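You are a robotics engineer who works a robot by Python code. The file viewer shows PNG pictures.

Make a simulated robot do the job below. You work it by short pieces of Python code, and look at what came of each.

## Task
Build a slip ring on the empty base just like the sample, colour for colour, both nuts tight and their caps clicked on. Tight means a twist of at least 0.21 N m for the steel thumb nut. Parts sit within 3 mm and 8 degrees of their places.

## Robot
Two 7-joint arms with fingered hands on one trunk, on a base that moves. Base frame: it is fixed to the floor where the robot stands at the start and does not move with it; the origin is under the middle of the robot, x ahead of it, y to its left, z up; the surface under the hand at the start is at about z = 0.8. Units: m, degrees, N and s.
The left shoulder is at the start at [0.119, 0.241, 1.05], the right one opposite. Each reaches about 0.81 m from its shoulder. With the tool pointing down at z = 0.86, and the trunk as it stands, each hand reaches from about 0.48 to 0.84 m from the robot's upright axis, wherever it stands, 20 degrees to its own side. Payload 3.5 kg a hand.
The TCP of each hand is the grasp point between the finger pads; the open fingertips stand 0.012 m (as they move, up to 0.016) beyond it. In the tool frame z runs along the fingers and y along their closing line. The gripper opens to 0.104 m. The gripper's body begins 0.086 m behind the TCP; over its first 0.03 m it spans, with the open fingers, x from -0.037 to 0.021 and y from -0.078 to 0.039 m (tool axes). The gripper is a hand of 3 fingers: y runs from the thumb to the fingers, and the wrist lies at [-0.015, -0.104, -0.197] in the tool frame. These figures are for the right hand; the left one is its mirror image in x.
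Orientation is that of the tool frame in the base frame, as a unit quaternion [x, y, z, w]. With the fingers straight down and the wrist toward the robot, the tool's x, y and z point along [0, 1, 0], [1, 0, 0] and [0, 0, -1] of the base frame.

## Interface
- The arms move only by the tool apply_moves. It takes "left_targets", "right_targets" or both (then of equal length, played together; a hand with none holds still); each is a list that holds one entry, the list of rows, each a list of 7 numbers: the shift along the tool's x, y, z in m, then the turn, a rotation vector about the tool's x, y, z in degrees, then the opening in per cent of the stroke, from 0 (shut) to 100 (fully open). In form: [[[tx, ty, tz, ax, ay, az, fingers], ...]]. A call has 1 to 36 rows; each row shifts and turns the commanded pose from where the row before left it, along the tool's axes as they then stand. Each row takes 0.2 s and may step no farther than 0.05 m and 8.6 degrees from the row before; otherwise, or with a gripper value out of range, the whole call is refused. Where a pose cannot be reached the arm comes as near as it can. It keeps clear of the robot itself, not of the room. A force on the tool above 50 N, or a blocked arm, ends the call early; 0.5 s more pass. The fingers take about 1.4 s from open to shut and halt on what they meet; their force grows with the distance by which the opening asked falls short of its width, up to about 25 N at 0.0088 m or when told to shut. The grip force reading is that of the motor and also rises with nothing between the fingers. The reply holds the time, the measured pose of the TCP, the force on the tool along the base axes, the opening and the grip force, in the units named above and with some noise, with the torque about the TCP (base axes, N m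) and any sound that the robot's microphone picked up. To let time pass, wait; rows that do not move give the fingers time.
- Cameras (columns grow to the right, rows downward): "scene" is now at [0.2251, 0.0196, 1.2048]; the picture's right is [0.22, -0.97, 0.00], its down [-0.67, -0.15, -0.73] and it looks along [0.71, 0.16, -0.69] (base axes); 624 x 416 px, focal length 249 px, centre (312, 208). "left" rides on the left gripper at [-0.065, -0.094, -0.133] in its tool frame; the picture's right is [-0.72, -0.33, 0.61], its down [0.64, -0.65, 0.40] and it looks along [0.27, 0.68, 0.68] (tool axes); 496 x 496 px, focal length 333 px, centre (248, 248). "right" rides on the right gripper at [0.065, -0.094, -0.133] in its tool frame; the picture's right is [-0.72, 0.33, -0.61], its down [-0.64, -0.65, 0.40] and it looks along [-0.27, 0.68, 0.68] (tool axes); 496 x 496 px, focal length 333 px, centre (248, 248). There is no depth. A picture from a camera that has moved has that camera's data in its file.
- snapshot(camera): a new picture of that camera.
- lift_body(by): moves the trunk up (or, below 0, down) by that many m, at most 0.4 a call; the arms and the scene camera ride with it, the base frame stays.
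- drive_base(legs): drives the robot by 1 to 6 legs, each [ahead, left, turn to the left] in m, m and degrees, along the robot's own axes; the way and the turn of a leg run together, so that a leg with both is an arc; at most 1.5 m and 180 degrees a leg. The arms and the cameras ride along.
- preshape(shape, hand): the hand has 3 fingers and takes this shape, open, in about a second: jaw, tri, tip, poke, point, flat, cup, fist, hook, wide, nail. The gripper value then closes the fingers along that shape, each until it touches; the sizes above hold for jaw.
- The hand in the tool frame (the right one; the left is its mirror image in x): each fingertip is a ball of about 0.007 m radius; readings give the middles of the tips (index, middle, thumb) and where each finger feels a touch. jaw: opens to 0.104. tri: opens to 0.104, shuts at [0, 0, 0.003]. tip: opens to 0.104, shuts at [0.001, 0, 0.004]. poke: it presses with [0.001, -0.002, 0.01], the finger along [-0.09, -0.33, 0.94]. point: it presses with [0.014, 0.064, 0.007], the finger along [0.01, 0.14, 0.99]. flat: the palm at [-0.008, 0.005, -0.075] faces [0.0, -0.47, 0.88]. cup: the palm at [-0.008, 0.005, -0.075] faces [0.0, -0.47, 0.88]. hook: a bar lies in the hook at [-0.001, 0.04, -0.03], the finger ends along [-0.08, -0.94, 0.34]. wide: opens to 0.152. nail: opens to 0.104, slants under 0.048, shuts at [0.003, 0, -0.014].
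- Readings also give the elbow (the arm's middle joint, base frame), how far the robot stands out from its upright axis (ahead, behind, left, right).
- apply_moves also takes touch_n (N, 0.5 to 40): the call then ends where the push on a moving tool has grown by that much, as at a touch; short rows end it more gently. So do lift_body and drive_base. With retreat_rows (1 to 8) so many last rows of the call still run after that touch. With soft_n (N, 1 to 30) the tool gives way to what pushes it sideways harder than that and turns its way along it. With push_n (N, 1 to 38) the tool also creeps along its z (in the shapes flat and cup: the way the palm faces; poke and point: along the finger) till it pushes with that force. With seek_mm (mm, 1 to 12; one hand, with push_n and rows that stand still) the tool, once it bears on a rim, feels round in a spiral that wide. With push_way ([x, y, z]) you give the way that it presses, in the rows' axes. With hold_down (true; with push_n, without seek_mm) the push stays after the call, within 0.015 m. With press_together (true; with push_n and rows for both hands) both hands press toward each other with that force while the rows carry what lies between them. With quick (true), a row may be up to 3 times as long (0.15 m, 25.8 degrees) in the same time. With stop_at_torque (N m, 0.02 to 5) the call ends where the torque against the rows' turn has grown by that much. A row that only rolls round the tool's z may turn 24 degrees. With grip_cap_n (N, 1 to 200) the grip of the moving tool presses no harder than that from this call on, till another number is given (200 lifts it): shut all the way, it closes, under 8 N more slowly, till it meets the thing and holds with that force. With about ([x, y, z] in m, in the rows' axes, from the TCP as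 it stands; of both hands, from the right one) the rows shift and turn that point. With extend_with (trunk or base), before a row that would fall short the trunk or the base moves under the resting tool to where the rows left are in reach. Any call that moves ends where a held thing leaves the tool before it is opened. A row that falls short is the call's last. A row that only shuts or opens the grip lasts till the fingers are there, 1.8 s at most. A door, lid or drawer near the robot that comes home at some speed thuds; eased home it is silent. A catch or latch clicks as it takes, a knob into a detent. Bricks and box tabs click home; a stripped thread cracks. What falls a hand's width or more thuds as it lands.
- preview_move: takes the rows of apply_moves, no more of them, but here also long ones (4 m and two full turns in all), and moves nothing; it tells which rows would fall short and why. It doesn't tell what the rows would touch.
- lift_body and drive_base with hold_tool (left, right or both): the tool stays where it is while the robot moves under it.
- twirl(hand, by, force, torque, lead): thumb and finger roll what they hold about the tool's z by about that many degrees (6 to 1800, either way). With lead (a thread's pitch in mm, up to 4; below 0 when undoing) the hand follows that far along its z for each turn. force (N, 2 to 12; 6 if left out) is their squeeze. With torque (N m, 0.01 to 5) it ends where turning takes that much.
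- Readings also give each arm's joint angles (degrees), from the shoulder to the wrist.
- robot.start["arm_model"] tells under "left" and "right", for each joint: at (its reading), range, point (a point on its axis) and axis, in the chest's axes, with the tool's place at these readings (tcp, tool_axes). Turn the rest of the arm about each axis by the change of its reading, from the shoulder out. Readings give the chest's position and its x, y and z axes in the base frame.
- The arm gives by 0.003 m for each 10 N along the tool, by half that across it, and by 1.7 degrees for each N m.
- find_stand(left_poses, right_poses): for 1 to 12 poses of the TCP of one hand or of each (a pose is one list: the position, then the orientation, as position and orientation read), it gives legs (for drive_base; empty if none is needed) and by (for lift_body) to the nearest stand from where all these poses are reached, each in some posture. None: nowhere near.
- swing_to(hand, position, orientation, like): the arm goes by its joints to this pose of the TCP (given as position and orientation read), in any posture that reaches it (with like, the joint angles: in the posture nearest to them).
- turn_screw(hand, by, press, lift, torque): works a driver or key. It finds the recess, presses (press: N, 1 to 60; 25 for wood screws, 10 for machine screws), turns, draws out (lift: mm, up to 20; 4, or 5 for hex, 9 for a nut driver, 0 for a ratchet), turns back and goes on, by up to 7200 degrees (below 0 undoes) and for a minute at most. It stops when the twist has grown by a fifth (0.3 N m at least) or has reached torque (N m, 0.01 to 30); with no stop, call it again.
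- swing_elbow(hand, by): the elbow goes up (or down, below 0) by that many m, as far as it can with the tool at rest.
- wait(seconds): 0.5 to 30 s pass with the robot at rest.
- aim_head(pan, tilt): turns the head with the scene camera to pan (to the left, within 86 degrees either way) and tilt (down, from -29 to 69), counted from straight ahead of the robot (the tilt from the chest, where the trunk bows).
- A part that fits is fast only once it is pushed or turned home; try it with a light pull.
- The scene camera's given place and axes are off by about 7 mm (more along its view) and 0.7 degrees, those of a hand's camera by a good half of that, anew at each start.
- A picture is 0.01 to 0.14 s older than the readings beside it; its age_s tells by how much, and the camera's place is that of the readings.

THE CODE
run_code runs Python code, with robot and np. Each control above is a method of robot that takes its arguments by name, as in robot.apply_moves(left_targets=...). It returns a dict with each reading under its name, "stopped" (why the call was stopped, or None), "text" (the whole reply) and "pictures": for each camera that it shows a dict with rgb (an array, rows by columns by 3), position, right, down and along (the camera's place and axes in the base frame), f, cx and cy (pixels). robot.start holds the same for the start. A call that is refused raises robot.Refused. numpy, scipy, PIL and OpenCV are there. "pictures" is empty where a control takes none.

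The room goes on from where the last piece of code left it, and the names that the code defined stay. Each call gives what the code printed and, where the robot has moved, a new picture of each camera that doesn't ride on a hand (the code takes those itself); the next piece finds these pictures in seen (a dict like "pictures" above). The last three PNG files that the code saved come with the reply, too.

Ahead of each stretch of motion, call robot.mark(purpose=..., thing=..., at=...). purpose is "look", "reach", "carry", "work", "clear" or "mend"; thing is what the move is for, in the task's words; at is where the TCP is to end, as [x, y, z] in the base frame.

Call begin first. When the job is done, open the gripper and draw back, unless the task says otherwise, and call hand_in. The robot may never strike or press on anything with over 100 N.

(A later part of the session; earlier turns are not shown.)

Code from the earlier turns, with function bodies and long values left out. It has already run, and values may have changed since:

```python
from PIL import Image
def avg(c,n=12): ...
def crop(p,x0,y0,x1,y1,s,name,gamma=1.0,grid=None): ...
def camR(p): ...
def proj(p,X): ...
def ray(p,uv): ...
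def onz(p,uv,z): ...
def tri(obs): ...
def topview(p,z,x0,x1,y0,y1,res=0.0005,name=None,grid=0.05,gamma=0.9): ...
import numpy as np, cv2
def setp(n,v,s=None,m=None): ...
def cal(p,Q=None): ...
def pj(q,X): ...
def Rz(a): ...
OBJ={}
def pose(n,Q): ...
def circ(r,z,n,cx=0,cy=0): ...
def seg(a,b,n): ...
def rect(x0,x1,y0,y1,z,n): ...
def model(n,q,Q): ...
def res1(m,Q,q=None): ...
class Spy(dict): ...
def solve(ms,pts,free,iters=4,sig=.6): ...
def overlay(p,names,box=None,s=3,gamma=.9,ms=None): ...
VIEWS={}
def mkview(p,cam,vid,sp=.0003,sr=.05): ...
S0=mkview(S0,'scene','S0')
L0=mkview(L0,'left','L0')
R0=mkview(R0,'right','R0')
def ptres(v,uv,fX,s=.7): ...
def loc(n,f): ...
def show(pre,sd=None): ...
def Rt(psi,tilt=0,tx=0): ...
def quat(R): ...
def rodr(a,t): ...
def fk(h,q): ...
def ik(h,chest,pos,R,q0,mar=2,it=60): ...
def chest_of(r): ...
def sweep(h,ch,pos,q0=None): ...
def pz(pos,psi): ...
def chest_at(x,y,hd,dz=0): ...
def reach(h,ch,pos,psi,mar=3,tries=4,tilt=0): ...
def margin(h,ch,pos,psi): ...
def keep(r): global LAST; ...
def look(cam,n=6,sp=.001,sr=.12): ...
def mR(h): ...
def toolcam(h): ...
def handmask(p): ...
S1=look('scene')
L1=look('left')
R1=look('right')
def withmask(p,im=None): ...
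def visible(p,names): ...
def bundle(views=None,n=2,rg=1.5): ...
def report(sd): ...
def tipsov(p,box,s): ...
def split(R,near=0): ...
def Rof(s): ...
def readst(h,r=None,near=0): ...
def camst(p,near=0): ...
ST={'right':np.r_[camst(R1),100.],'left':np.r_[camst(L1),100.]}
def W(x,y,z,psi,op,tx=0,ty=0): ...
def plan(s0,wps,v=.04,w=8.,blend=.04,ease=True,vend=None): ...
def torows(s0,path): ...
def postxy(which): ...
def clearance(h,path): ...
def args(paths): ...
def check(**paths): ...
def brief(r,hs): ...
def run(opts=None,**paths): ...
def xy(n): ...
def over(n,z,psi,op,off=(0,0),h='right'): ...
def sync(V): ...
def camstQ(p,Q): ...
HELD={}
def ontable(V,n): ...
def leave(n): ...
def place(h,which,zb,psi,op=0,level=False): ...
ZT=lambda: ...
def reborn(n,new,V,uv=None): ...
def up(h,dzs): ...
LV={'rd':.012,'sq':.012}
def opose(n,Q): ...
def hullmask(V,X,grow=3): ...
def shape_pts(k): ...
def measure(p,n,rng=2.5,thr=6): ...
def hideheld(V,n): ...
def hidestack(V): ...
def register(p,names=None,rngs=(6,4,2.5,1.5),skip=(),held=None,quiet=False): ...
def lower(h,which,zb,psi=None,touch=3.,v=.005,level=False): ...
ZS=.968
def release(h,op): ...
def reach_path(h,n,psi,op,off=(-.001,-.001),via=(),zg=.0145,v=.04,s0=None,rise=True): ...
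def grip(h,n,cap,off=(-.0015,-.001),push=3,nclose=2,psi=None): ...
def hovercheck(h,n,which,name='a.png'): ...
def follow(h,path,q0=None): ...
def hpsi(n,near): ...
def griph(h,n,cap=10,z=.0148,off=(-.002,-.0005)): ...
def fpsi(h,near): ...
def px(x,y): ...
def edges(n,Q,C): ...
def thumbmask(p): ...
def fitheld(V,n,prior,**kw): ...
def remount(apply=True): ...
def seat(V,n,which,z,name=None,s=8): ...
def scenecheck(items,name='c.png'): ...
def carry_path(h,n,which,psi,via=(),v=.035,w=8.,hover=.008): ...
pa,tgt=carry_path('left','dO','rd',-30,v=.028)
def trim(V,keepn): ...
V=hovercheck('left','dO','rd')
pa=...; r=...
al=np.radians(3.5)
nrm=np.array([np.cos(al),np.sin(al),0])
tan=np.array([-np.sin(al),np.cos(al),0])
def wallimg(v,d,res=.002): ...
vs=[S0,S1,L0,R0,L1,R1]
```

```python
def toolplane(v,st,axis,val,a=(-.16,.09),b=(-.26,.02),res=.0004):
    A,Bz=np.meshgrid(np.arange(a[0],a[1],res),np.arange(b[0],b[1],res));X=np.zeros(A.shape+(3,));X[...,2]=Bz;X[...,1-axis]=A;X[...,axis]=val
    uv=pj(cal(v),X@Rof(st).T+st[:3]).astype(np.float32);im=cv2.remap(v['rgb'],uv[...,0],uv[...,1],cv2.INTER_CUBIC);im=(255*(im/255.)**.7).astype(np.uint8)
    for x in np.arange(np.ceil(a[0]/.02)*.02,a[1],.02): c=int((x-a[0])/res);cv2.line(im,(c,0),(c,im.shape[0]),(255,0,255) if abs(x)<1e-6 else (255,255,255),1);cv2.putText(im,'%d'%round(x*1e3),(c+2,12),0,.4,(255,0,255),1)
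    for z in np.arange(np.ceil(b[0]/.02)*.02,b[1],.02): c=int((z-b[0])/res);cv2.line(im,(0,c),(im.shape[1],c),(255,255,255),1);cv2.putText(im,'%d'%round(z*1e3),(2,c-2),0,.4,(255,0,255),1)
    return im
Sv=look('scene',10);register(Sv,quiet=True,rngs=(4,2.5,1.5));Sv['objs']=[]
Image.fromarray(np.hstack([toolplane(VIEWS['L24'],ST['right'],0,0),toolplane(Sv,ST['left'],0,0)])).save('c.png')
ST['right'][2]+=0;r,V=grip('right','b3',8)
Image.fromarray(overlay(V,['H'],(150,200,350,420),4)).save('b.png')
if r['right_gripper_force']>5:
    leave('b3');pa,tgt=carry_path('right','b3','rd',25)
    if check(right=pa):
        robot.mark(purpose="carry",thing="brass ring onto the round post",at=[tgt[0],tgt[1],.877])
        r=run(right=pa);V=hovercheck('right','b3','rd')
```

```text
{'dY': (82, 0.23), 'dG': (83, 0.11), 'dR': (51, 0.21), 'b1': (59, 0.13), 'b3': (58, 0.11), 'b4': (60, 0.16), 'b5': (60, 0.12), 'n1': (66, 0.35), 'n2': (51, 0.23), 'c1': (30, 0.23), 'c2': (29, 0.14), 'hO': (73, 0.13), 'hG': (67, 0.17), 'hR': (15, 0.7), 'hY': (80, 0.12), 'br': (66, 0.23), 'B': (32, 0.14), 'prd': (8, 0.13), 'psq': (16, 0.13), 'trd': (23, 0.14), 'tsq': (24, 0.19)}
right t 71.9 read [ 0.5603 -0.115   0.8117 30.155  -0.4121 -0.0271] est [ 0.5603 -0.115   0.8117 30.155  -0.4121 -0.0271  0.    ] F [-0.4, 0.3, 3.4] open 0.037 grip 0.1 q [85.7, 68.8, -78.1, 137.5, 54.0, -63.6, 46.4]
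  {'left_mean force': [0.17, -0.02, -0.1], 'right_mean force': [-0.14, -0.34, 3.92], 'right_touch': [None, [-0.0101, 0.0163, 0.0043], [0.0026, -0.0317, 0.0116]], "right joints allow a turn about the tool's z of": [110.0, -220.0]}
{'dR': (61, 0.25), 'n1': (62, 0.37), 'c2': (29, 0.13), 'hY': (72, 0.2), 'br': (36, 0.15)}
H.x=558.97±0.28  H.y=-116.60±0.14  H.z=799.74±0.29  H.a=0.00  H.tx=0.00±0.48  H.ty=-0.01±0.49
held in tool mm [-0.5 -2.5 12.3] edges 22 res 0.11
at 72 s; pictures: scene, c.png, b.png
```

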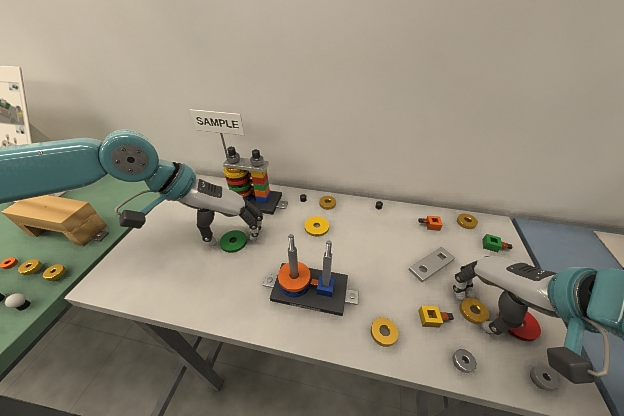

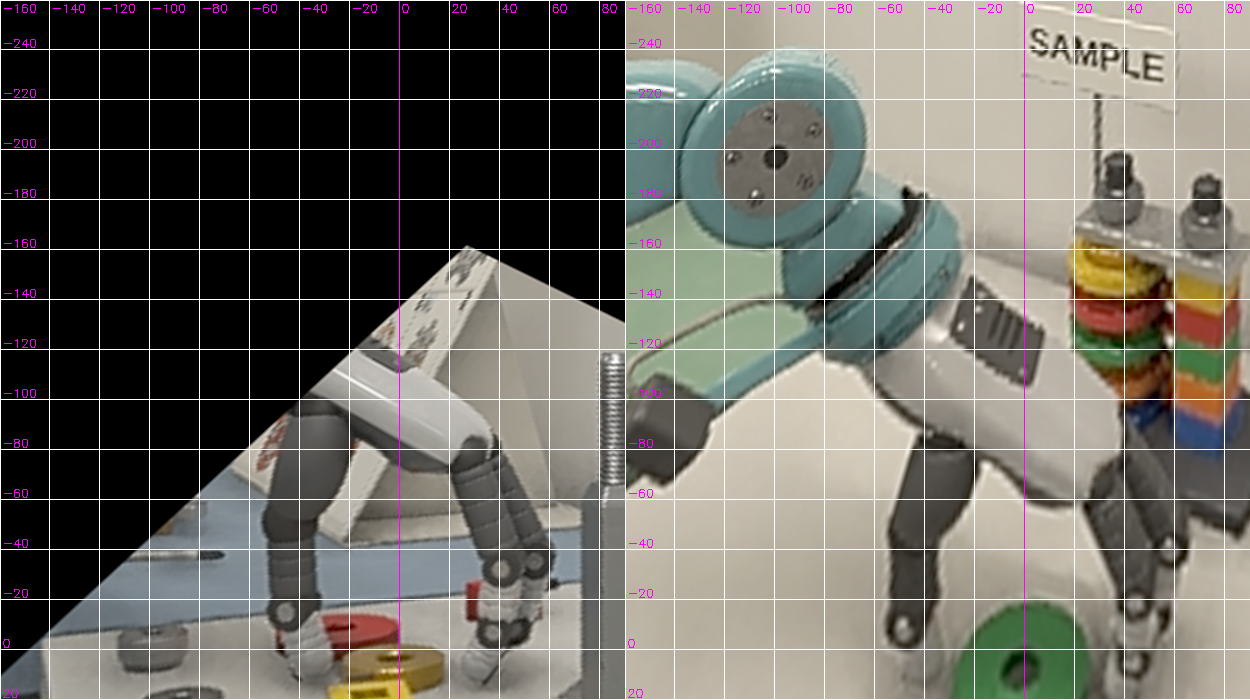

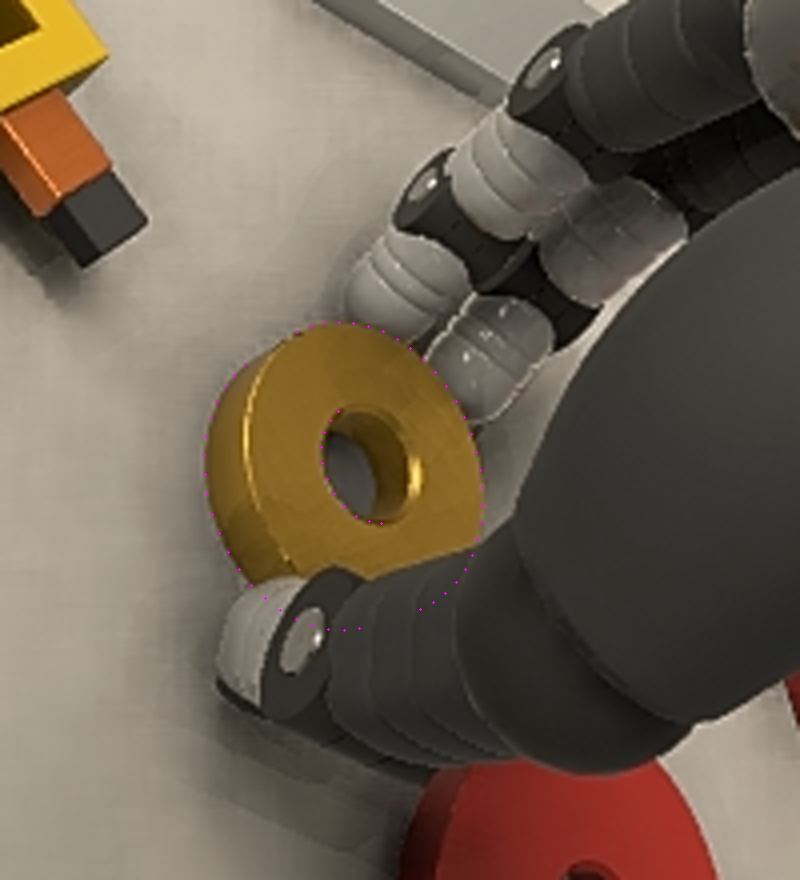

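```python
def finish(h,n,push=3,k=3):
    r=run(dict(push_n=push),**{h:np.array([ST[h]]*k)})
    V=look(h);register(V,skip=(n,),quiet=True);sync(V)
    HELD[h]=fitheld(V,n,ontable(V,n),sp=(.003,.003,.0003),st=.5,sa=8);return r,V
r,V=finish('right','b3',k=2)
Image.fromarray(overlay(V,['H'],(150,200,350,420),4)).save('b.png')
if r['right_gripper_force']>5:
    leave('b3');pa,tgt=carry_path('right','b3','rd',25)
    if check(right=pa):
        robot.mark(purpose="carry",thing="brass ring onto the round post",at=[tgt[0],tgt[1],.877])
        r=run(right=pa);V=hovercheck('right','b3','rd')
```

```text
right t 72.8 read [ 0.5607 -0.1146  0.8119 30.155  -0.2707 -0.2407] est [ 0.5607 -0.1146  0.8119 30.155  -0.2707 -0.2407  0.    ] F [-0.9, -0.1, 2.9] open 0.0307 grip 7.8 q [85.7, 68.8, -78.1, 137.6, 53.8, -63.4, 46.5]
  {'left_mean force': [0.1, 0.06, 0.0], 'right_mean force': [-0.28, -0.15, 3.22], 'right_touch': [[0.0058, 0.0179, 0.0068], [-0.0102, 0.0161, 0.0042], [-0.0008, -0.0214, 0.0045]], "right joints allow a turn about the tool's z of": [110.0, -220.0]}
{'dR': (62, 0.22), 'b5': (29, 0.14), 'n1': (62, 0.42), 'c2': (29, 0.1), 'hY': (71, 0.25), 'br': (36, 0.17)}
H.x=559.11±0.28  H.y=-116.84±0.15  H.z=799.76±0.29  H.a=0.00  H.tx=0.05±0.48  H.ty=0.01±0.49
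held in tool mm [-0.9 -3.1 12.5] edges 21 res 0.11
right 15 rows; near: {'sq': (np.float64(0.019), 'thumb'), 'rd': (np.float64(0.006), 'thumb')}
right t 76.3 read [ 0.5261  0.1804  0.9575 25.3212 -0.1323  0.2194] est [ 0.5278  0.1813  0.9582 25.      0.      0.      0.    ] F [0.0, 0.0, -1.0] open 0.0325 grip 8.5 q [116.0, 3.4, -78.8, 110.2, 66.8, -93.7, 82.6]
  {'right_touch': [[0.0047, 0.0148, 0.0051], [-0.0097, 0.0166, 0.0046], [-0.0019, -0.0217, 0.0032]], "right joints allow a turn about the tool's z of": [80.0, -160.0]}
{'dY': (2, 0.0), 'dG': (82, 0.12), 'b4': (60, 0.12), 'c1': (16, 0.12), 'hO': (56, 0.12), 'B': (38, 0.12), 'prd': (5, 0.0), 'psq': (19, 0.13), 'tsq': (24, 0.12)}
[ 0.5266  0.1808  0.9565 25.1694 -0.0808  0.1492  0.    ]
H.x=524.58±0.69  H.y=178.84±0.27  H.z=943.93±0.65  H.a=-5.09  H.tx=0.61±1.65  H.ty=0.11±2.26
held in tool mm [-0.9 -2.6 12.6] edges 21 res 0.11
hole - post mm [-0.7896 -0.27  ] yaw off -98.43306323155511
at 76 s; pictures: scene, b.png, a.png
```

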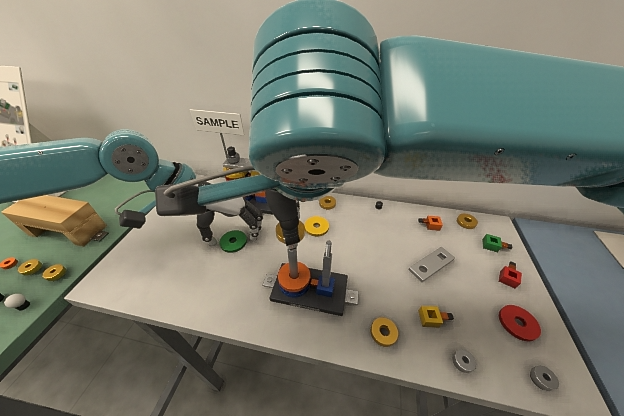

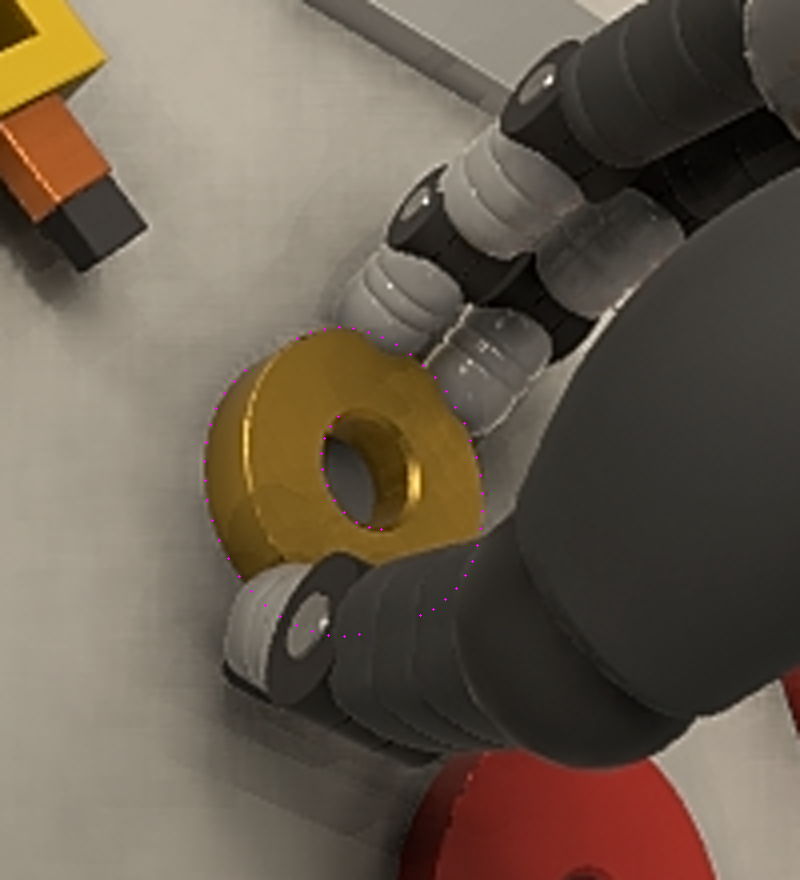

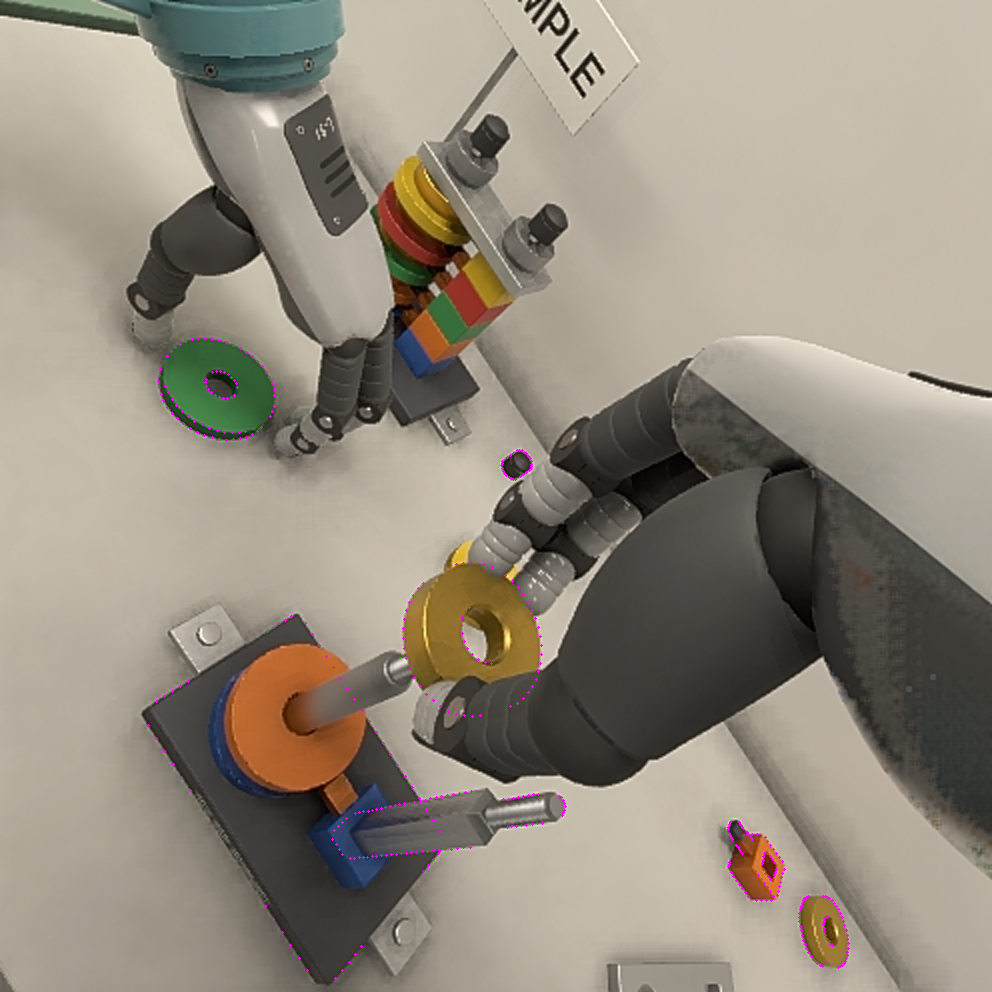

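```python
def clearance(h,path,own=None):
    s=1 if h=='right' else -1;out={}
    for st in path:
        o=max(st[6]*.00052,.013)
        sph=[('cam',(.068,-.098,-.137),.028),('body',(-.004,-.04,-.105),.026),('body',(-.006,.015,-.098),.024),('flange',(-.015,-.058,-.148),.042),('wrist',(-.015,-.104,-.197),.055),
             ('thumb',(0,-o-.008,.004),.009),('thumb',(0,-.7*o-.024,-.03),.011),('thumb',(0,-.04,-.07),.018),
             ('fing',(.006,o+.007,.004),.008),('fing',(-.011,o+.007,.004),.008),('pip',(.009,.45*o+.03,-.033),.01),('pip',(-.015,.45*o+.04,-.036),.01)]
        R=Rof(st)
        for nm,c,r in sph:
            X=st[:3]+R@(np.array(c)*[s,1,1])
            for ob,p2,rr,top in [('rd',postxy('rd'),.007,.938),('sq',postxy('sq'),.008,.938),('sample',(.72,.325),.02,.945),('sample',(.717,.38),.028,.945),('sign',(.775,.405),.04,1.04)]:
                dd=np.hypot(max(np.linalg.norm(X[:2]-p2)-rr,0),max(X[2]-top,0))-r
                if dd<out.get(ob,(.025,))[0]: out[ob]=(round(float(dd),3),nm)
            dd=.817-nrm@X-r
            if dd<out.get('wall',(.03,))[0]: out['wall']=(round(float(dd),3),nm)
    return out
def nextpick(h,rel,prev,n,psi,op,via,what,off=(-.001,-.001),zg=.017,lv=None,v=.04):
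    s0=ST[h].copy();s0[6]=rel
    pa,g=reach_path(h,n,psi,op,off=off,via=via,s0=s0,zg=zg,v=v)
    if not check(**{h:pa}): return None
    robot.mark(purpose="clear",thing=prev,at=[s0[0],s0[1],ZS]);release(h,rel)
    if lv: LV[lv[0]]=lv[1]
    robot.mark(purpose="reach",thing=what,at=list(g[:3]))
    r=run(**{h:pa});V=look(h);register(V);print(sync(V),ontable(V,n)[0])
    Image.fromarray(overlay(V,V['objs'],None,1.6)).save('b.png');return V
r=lower('right','rd',.863)
V=hovercheck('right','b3','rd');V['objs']=[]
if not r['stopped']:
    V=nextpick('right',48,'brass ring','hO',hpsi('hO',0),39,[W(.61,.085,.965,18,42)],'orange brush holder',off=(-.002,-.0005),zg=.018,lv=('rd',.048))
    scenecheck([('b3','rd',.038)])
```

```text
17 {'rd': (0.002, 'thumb')}
right t 78.9 read [ 0.5295  0.1814  0.9174 24.7499  0.0271  0.2549] est [ 0.5295  0.1814  0.9174 24.7499  0.0271  0.2549  0.    ] F [-1.6, -1.2, -2.1] open 0.0325 grip 7.9 q [112.9, 3.6, -83.4, 111.8, 62.3, -91.3, 85.3]
STOPPED stopped in row 11 (right hand): the force on the tool changed by as much as was asked; the commanded pose now lies on the row's line, as far along as the tool got {'right_touch': [[0.0045, 0.0157, 0.0029], [-0.0102, 0.0156, 0.0046], [-0.0005, -0.0217, 0.0032]], "right joints allow a turn about the tool's z of": [90.0, -170.0], 'stopped in row 11 (right hand)': "the force on the tool changed by as much as was asked; the commanded pose now lies on the row's line, as far along as the tool got"}
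{'dG': (82, 0.12), 'b4': (60, 0.12), 'hO': (55, 0.12), 'B': (30, 0.12), 'psq': (21, 0.13)}
[ 0.5288  0.1814  0.917  24.7275 -0.0025  0.1728  0.    ]
H.x=526.04±0.70  H.y=179.23±0.27  H.z=904.54±0.65  H.a=-5.53  H.tx=1.62±1.68  H.ty=0.41±2.30
held in tool mm [-0.8 -3.3 12.4] edges 20 res 0.13
hole - post mm [0.6789 0.1198] yaw off -98.8750767608056
at 79 s; pictures: scene, a.png
```

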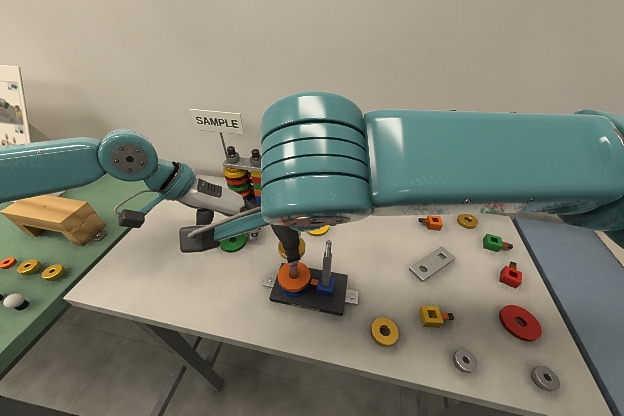

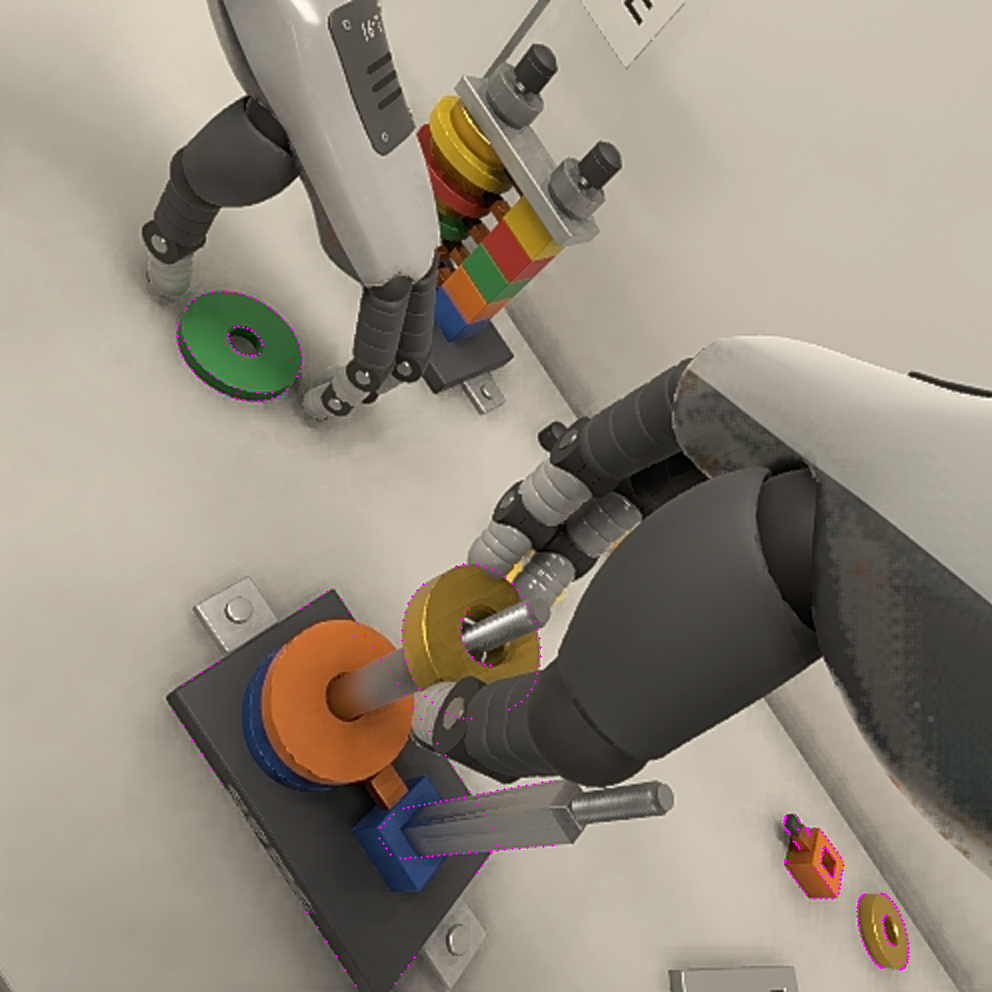

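```python
def onward(h,which,zb,extra=(0,0),touch=4.,psi=None):
    psi=ST[h][3] if psi is None else psi
    b=place(h,which,zb,psi,ST[h][6]);b[:2]+=extra;a=b.copy();a[2]=ST[h][2]-.001
    return run(dict(touch_n=touch),**{h:plan(ST[h],[a,b],v=.005,blend=.0005,ease=False)})
r=onward('right','rd',.863,(-.0004,-.0003))
V=hovercheck('right','b3','rd');V['objs']=[]
if not r['stopped']:
    V=nextpick('right',48,'brass ring','hO',hpsi('hO',0),39,[W(.61,.085,.965,18,42)],'orange brush holder',off=(-.002,-.0005),zg=.018,lv=('rd',.048))
    scenecheck([('b3','rd',.038)])
```

```text
right t 81.1 read [ 0.5283  0.18    0.8748 24.7499  0.166  -0.3785] est [ 0.5277  0.1809  0.8754 24.7275  0.      0.      0.    ] F [-0.8, 0.5, -0.2] open 0.0325 grip 8.2 q [108.6, 3.8, -88.2, 113.6, 55.9, -89.4, 87.9]
  {'right_touch': [[0.0053, 0.0162, 0.0037], [-0.01, 0.0162, 0.0044], [-0.001, -0.0224, 0.003]], "right joints allow a turn about the tool's z of": [90.0, -170.0]}
{'dG': (82, 0.12), 'b4': (60, 0.13), 'hO': (66, 0.13), 'B': (28, 0.13), 'psq': (13, 0.12)}
[ 0.5284  0.181   0.8749 24.7186  0.1351 -0.302   0.    ]
H.x=525.59±0.72  H.y=179.22±0.29  H.z=862.51±0.65  H.a=-5.54  H.tx=1.72±1.75  H.ty=0.43±2.36
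held in tool mm [-0.5 -3.4 12.4] edges 18 res 0.11
hole - post mm [0.2274 0.1017] yaw off -98.8769833276759
right 14 rows; near: {'rd': (0.013, 'thumb'), 'sq': (0.018, 'thumb'), 'wall': (0.016, 'pip')}
right t 82.4 read [ 0.5283  0.1799  0.8751 24.7499  0.166  -0.3785] est [ 0.5284  0.181   0.8749 24.7186  0.1351 -0.302  48.    ] F [-0.4, 0.0, 0.8] open 0.0482 grip 0.1 q [108.6, 3.8, -88.1, 113.6, 55.9, -89.4, 87.9]
  {'left_mean force': [-0.15, -0.13, -0.02], 'right_mean force': [-0.11, -0.03, -0.19], "right joints allow a turn about the tool's z of": [90.0, -170.0]}
right t 85.6 read [ 0.7471 -0.067   0.8158  7.7036  0.0754  0.0863] est [ 0.7465 -0.0656  0.8177  7.3522  0.      0.     39.    ] F [0.3, 0.3, -0.7] open 0.0416 grip 0.1 q [98.1, 38.2, -85.9, 94.6, 53.3, -67.6, 57.6]
  {"right joints allow a turn about the tool's z of": [110.0, -100.0]}
R38.p0=0.00  R38.r0=0.00  R38.p1=0.00  R38.r1=0.00  R38.p2=0.00  R38.r2=0.00
{}
[ 0.7455 -0.0672  0.8175  7.819   0.1212  0.0386 39.    ] [-0.0006  0.0007  0.0178]
{'dY': (82, 0.25), 'dG': (83, 0.12), 'dR': (82, 0.12), 'b1': (59, 0.12), 'b4': (60, 0.11), 'b5': (60, 0.12), 'n1': (66, 0.26), 'n2': (64, 0.19), 'c1': (30, 0.24), 'c2': (29, 0.13), 'hO': (63, 0.13), 'hG': (67, 0.11), 'hR': (66, 0.13), 'hY': (80, 0.12), 'br': (64, 0.26), 'B': (32, 0.13), 'prd': (2, 0.14), 'psq': (16, 0.14), 'trd': (24, 0.13), 'tsq': (24, 0.14)}
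b3 underside over table mm 37.6 ± 0.8 (expected 38.0) yaw off -0.0 46
at 86 s; pictures: scene, a.png, b.png, c.png
```

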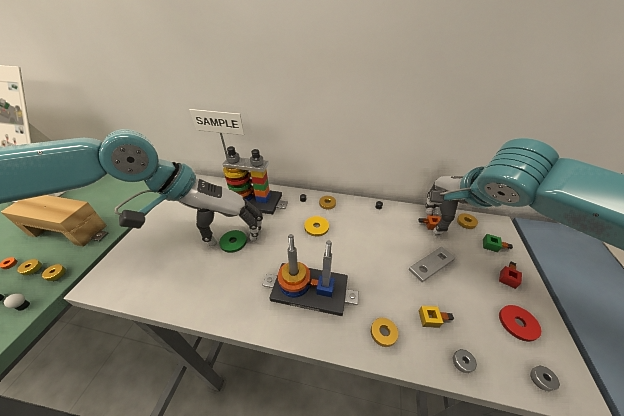

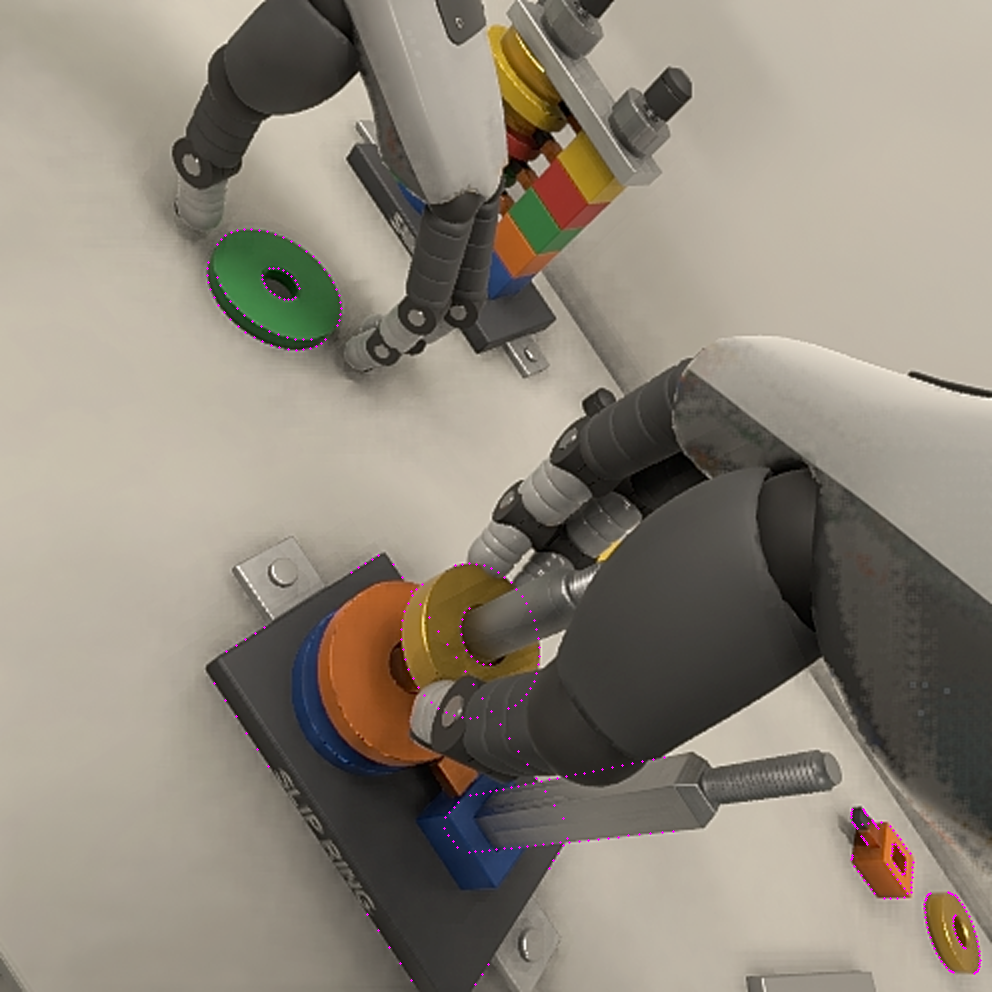

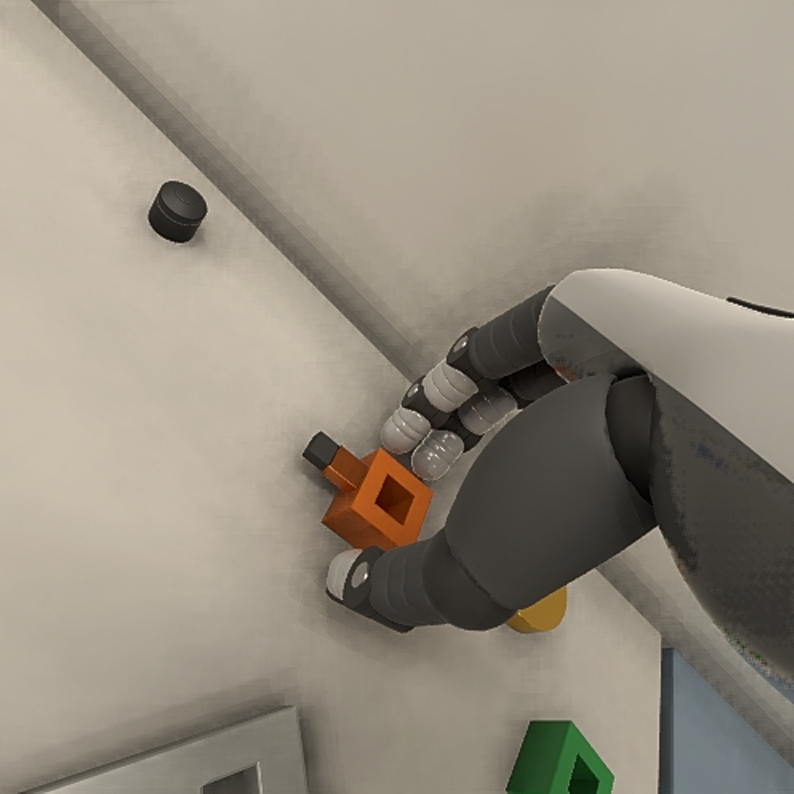

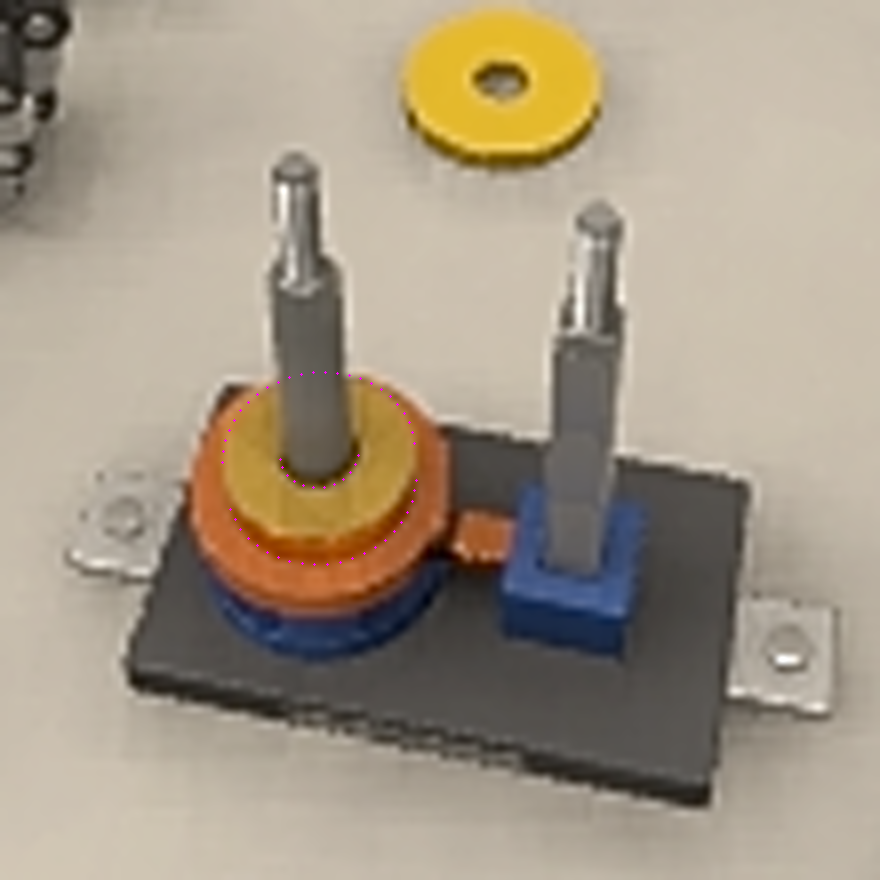

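```python
def hullmask(V,X,grow=3):
    m=np.zeros(V['rgb'].shape[:2],np.uint8);q=cal(V);X=X[(X-q['position'])@q['R'][:,2]>.02]
    if len(X)>=3: cv2.fillConvexPoly(m,cv2.convexHull(np.clip(pj(q,X),-3000,3000).round().astype(np.int32)),1)
    return cv2.dilate(m,np.ones((2*grow+1,)*2,np.uint8))>0
def handmask2(p):
    im=cv2.GaussianBlur(p['rgb'],(3,3),0).astype(float);sat=(im.max(2)-im.min(2))/(im.max(2)+8)
    col=cv2.dilate((sat>.5).astype(np.uint8),np.ones((5,5),np.uint8))>0
    return (handmask(p)&~col)|thumbmask(p)
V['mask']=handmask2(V);register(V);print(sync(V),ontable(V,'hO')[0])
r,V=griph('right','hO')
if r['right_gripper_force']>5:
    leave('hO');psi=fpsi('right',3);pa,tgt=carry_path('right','hO','sq',psi);print(psi)
    if check(right=pa):
        robot.mark(purpose="carry",thing="orange brush holder onto the square post",at=[tgt[0],tgt[1],.879])
        r=run(right=pa);V=hovercheck('right','hO','sq')
```

```text
R38.p0=1.71±0.28  R38.r0=0.01±0.06  R38.p1=0.45±0.27  R38.r1=-0.03±0.11  R38.p2=-0.17±0.24  R38.r2=-0.05±0.05
{'c2': (29, 0.12), 'hO': (59, 0.13), 'hG': (33, 0.12)}
[ 0.7472 -0.0668  0.8174  7.7688  0.1322  0.0065 39.    ] [-0.0007 -0.001   0.0176]
right t 87.1 read [ 0.7466 -0.0647  0.8153  7.2184  0.1618  0.0102] est [ 0.7465 -0.0656  0.8145  7.3522  0.      0.      0.    ] F [0.2, -1.0, -0.2] open 0.0222 grip 10.0 q [97.9, 37.8, -86.0, 94.7, 52.8, -67.9, 58.5]
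  {'right_touch': [[0.0059, 0.0136, 0.0045], [-0.0099, 0.0116, 0.004], [-0.0003, -0.0142, 0.0029]], "right joints allow a turn about the tool's z of": [110.0, -100.0]}
{'c2': (30, 0.13), 'hG': (34, 0.12)}
H.x=745.06±0.32  H.y=-67.90±0.24  H.z=799.78±0.28  H.a=94.92±0.64  H.tx=-0.27±0.73  H.ty=0.39±0.67
held in tool mm [-3.1 -1.9 16. ] edges 50 res 0.1
5.683047854131459
right 15 rows; near: {'wall': (0.019, 'pip'), 'sq': (0.014, 'thumb')}
right t 90.6 read [ 0.5324  0.1297  0.9615  5.5913 -0.4243  0.3848] est [0.5301 0.1284 0.9617 5.683  0.     0.     0.    ] F [-0.1, -0.1, -1.5] open 0.0197 grip 10.1 q [126.5, 7.3, -85.9, 114.5, 75.7, -97.0, 102.9]
  {'right_touch': [[0.0062, 0.0127, 0.0041], [-0.0117, 0.0121, 0.0044], [0.0002, -0.0127, 0.0034]], "right joints allow a turn about the tool's z of": [110.0, -230.0]}
{'dY': (82, 0.13), 'b1': (31, 0.25), 'b5': (60, 0.12), 'c1': (30, 0.12), 'hR': (75, 0.12), 'hY': (45, 0.13), 'B': (36, 0.07), 'psq': (17, 0.13), 'trd': (25, 0.13)}
[ 0.5316  0.1297  0.9606  5.6661 -0.4594  0.2209  0.    ]
H.x=530.24±0.57  H.y=126.45±0.31  H.z=944.62±0.53  H.a=91.34±0.72  H.tx=-1.48±0.92  H.ty=0.70±0.98
held in tool mm [-3.  -1.6 16. ] edges 47 res 0.05
hole - post mm [1.7274 1.3078] yaw off -2.003184328158568
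at 91 s; pictures: scene, b.png, a.png
```

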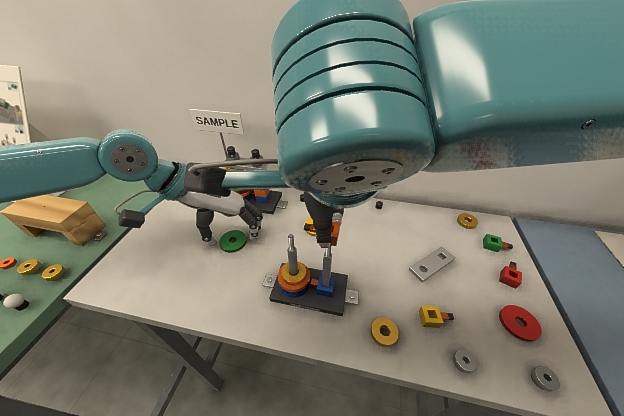

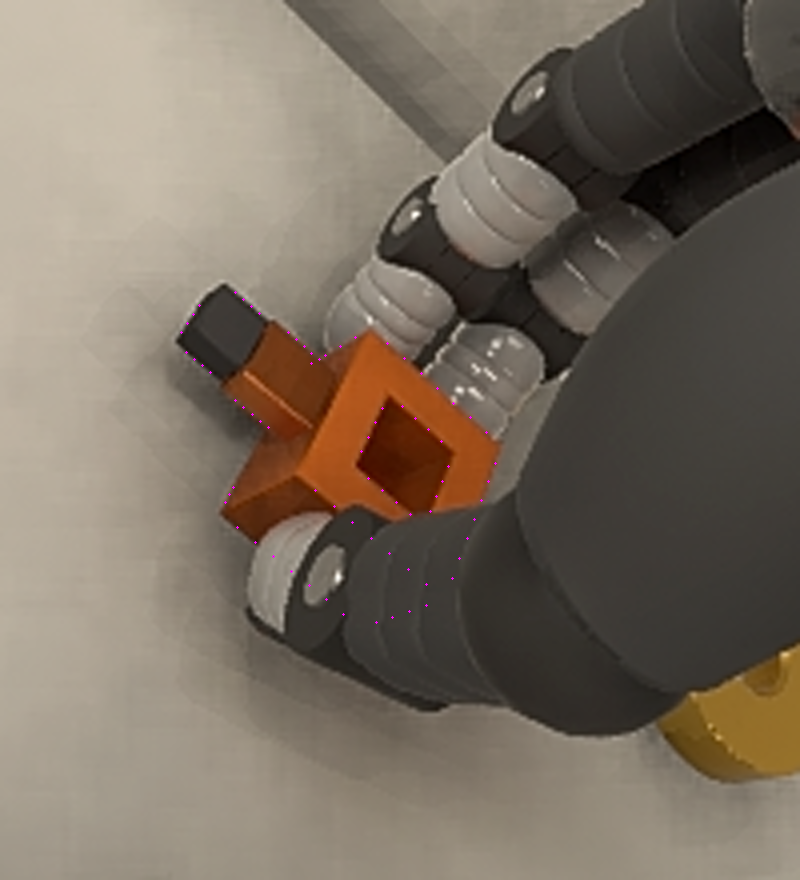

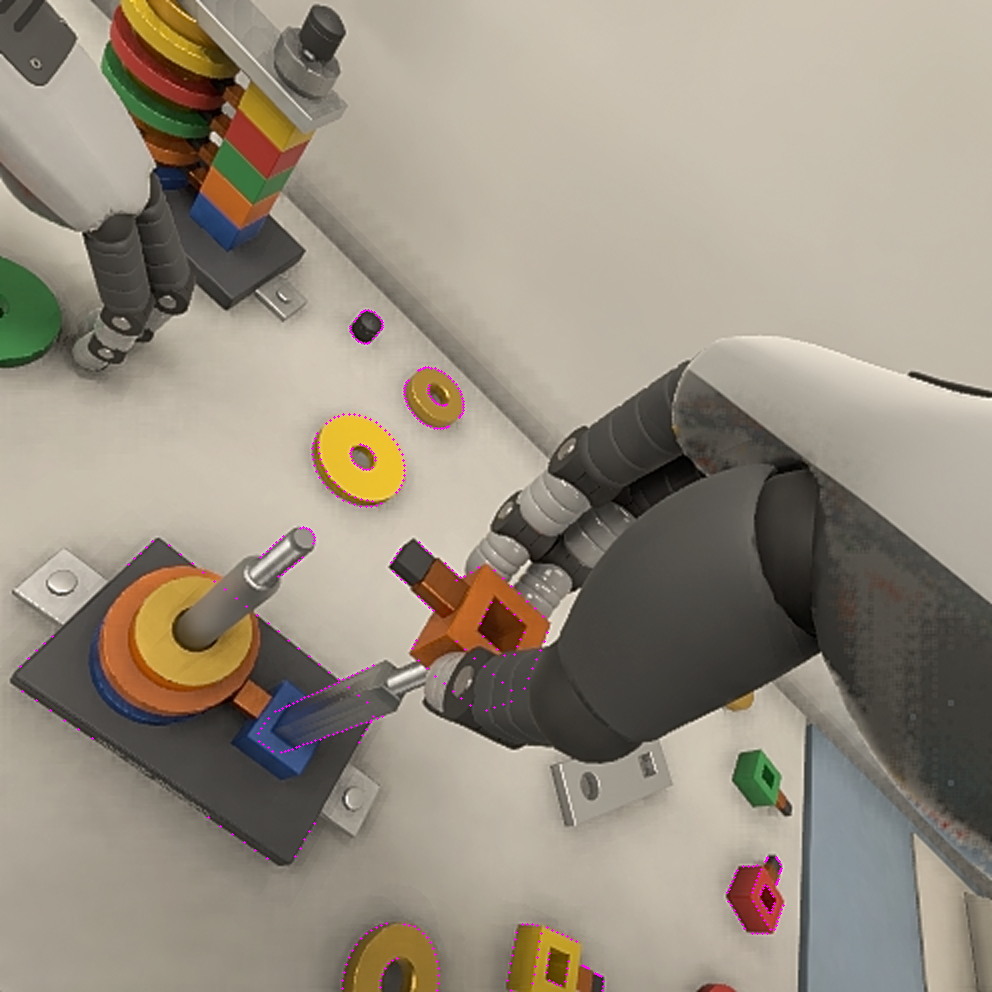

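```python
r=lower('right','sq',.861,psi=fpsi('right',3),touch=4.5)
V=hovercheck('right','hO','sq');V['objs']=[]
if not r['stopped']:
    s0=ST['right'].copy();s0[6]=36
    g=over('b4',.85,78,48,(-.001,-.001));g[5]=-4;g[0]-=.002;u=s0.copy();u[2]=ZS+.004;u[4:6]=0
    a=g.copy();a[2]=.90;a[0]-=.012;a[3]=74
    pa=plan(s0,[u,W(.61,.04,.965,28,42),a,g],blend=.025)
    gg=g.copy();gg[2]=.812;gg[0]+=.002;print(clearance('right',[gg]))
    if check(right=pa):
        robot.mark(purpose="clear",thing="orange brush holder",at=[s0[0],s0[1],ZS]);release('right',36);LV['sq']=.048
        robot.mark(purpose="reach",thing="brass ring",at=[g[0],g[1],.812])
        r=run(right=pa);VR=look('right');register(VR);print(sync(VR),ontable(VR,'b4')[0])
        Image.fromarray(overlay(VR,VR['objs'],None,1.6)).save('b.png')
        scenecheck([('hO','sq',.030)])
```

```text
17 {'sq': (0.003, 'thumb')}
right t 94.4 read [ 0.5287  0.1287  0.8767  7.5419  0.1724 -0.1511] est [0.5297 0.1283 0.877  7.6693 0.     0.     0.    ] F [1.8, -1.5, 0.3] open 0.019 grip 10.0 q [118.8, 7.1, -96.0, 119.8, 63.7, -91.6, 109.2]
  {'right_touch': [[0.0067, 0.013, 0.0041], [-0.0112, 0.0116, 0.0039], [0.0002, -0.0147, 0.0027]], "right joints allow a turn about the tool's z of": [100.0, -250.0]}
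{'dY': (17, 0.13), 'dG': (57, 0.12), 'b5': (42, 0.12), 'c1': (30, 0.12), 'hR': (73, 0.13), 'B': (27, 0.01), 'prd': (8, 0.12), 'trd': (23, 0.12)}
[ 0.5295  0.1286  0.8769  7.4851  0.1266 -0.1525  0.    ]
H.x=528.76±0.66  H.y=125.01±0.32  H.z=860.76±0.58  H.a=94.78±0.78  H.tx=-1.08±1.01  H.ty=-1.15±1.28
held in tool mm [-3.5 -1.3 16.1] edges 40 res 0.12
hole - post mm [ 0.2397 -0.1324] yaw off 1.4356744727522823
{'wall': (0.015, 'pip')}
right 14 rows; near: {'sq': (0.008, 'thumb'), 'wall': (0.017, 'pip')}
right t 99.6 read [ 0.5284  0.1291  0.8766  7.5419  0.2479 -0.0649] est [ 0.5295  0.1286  0.8769  7.4851  0.1266 -0.1525 36.    ] F [0.0, 0.0, 0.3] open 0.0332 grip 0.1 q [118.8, 7.1, -96.0, 119.8, 63.7, -91.6, 109.3]
  {'left_mean force': [0.01, 0.05, -0.05], 'right_mean force': [0.18, -0.07, 0.07], "right joints allow a turn about the tool's z of": [100.0, -250.0]}
right t 102.8 read [ 0.7732 -0.1366  0.8497 77.826   0.0426 -3.9226] est [ 0.774  -0.1399  0.85   78.      0.     -4.     48.    ] F [0.0, 0.3, -1.0] open 0.0487 grip 0.0 q [98.8, 36.8, -75.8, 55.6, 110.6, -72.1, -62.4]
  {"right joints allow a turn about the tool's z of": [190.0, -20.0]}
R43.p0=-0.55±0.19  R43.r0=0.00±0.03  R43.p1=-0.25±0.08  R43.r1=0.02±0.05  R43.p2=1.16±0.18  R43.r2=0.03±0.02
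{'dY': (73, 0.13), 'b4': (42, 0.14), 'b5': (60, 0.12), 'c1': (29, 0.14), 'c2': (29, 0.11), 'hG': (67, 0.32), 'br': (49, 0.44)}
[ 0.7725 -0.1371  0.8496 77.9265  0.1572 -3.9785 48.    ] [-0.0016 -0.0038  0.0501]
{'dY': (82, 0.25), 'dG': (83, 0.12), 'dR': (82, 0.13), 'b1': (59, 0.13), 'b4': (60, 0.12), 'b5': (60, 0.12), 'n1': (66, 0.27), 'n2': (64, 0.24), 'c1': (30, 0.24), 'c2': (29, 0.13), 'hG': (68, 0.12), 'hR': (66, 0.13), 'hY': (80, 0.12), 'br': (66, 0.13), 'B': (28, 0.13), 'prd': (2, 0.13), 'psq': (8, 0.11), 'trd': (23, 0.24), 'tsq': (22, 0.19)}
hO underside over table mm 29.6 ± 0.9 (expected 30.0) yaw off -0.4 42
at 103 s; pictures: scene, a.png, b.png, c.png
```

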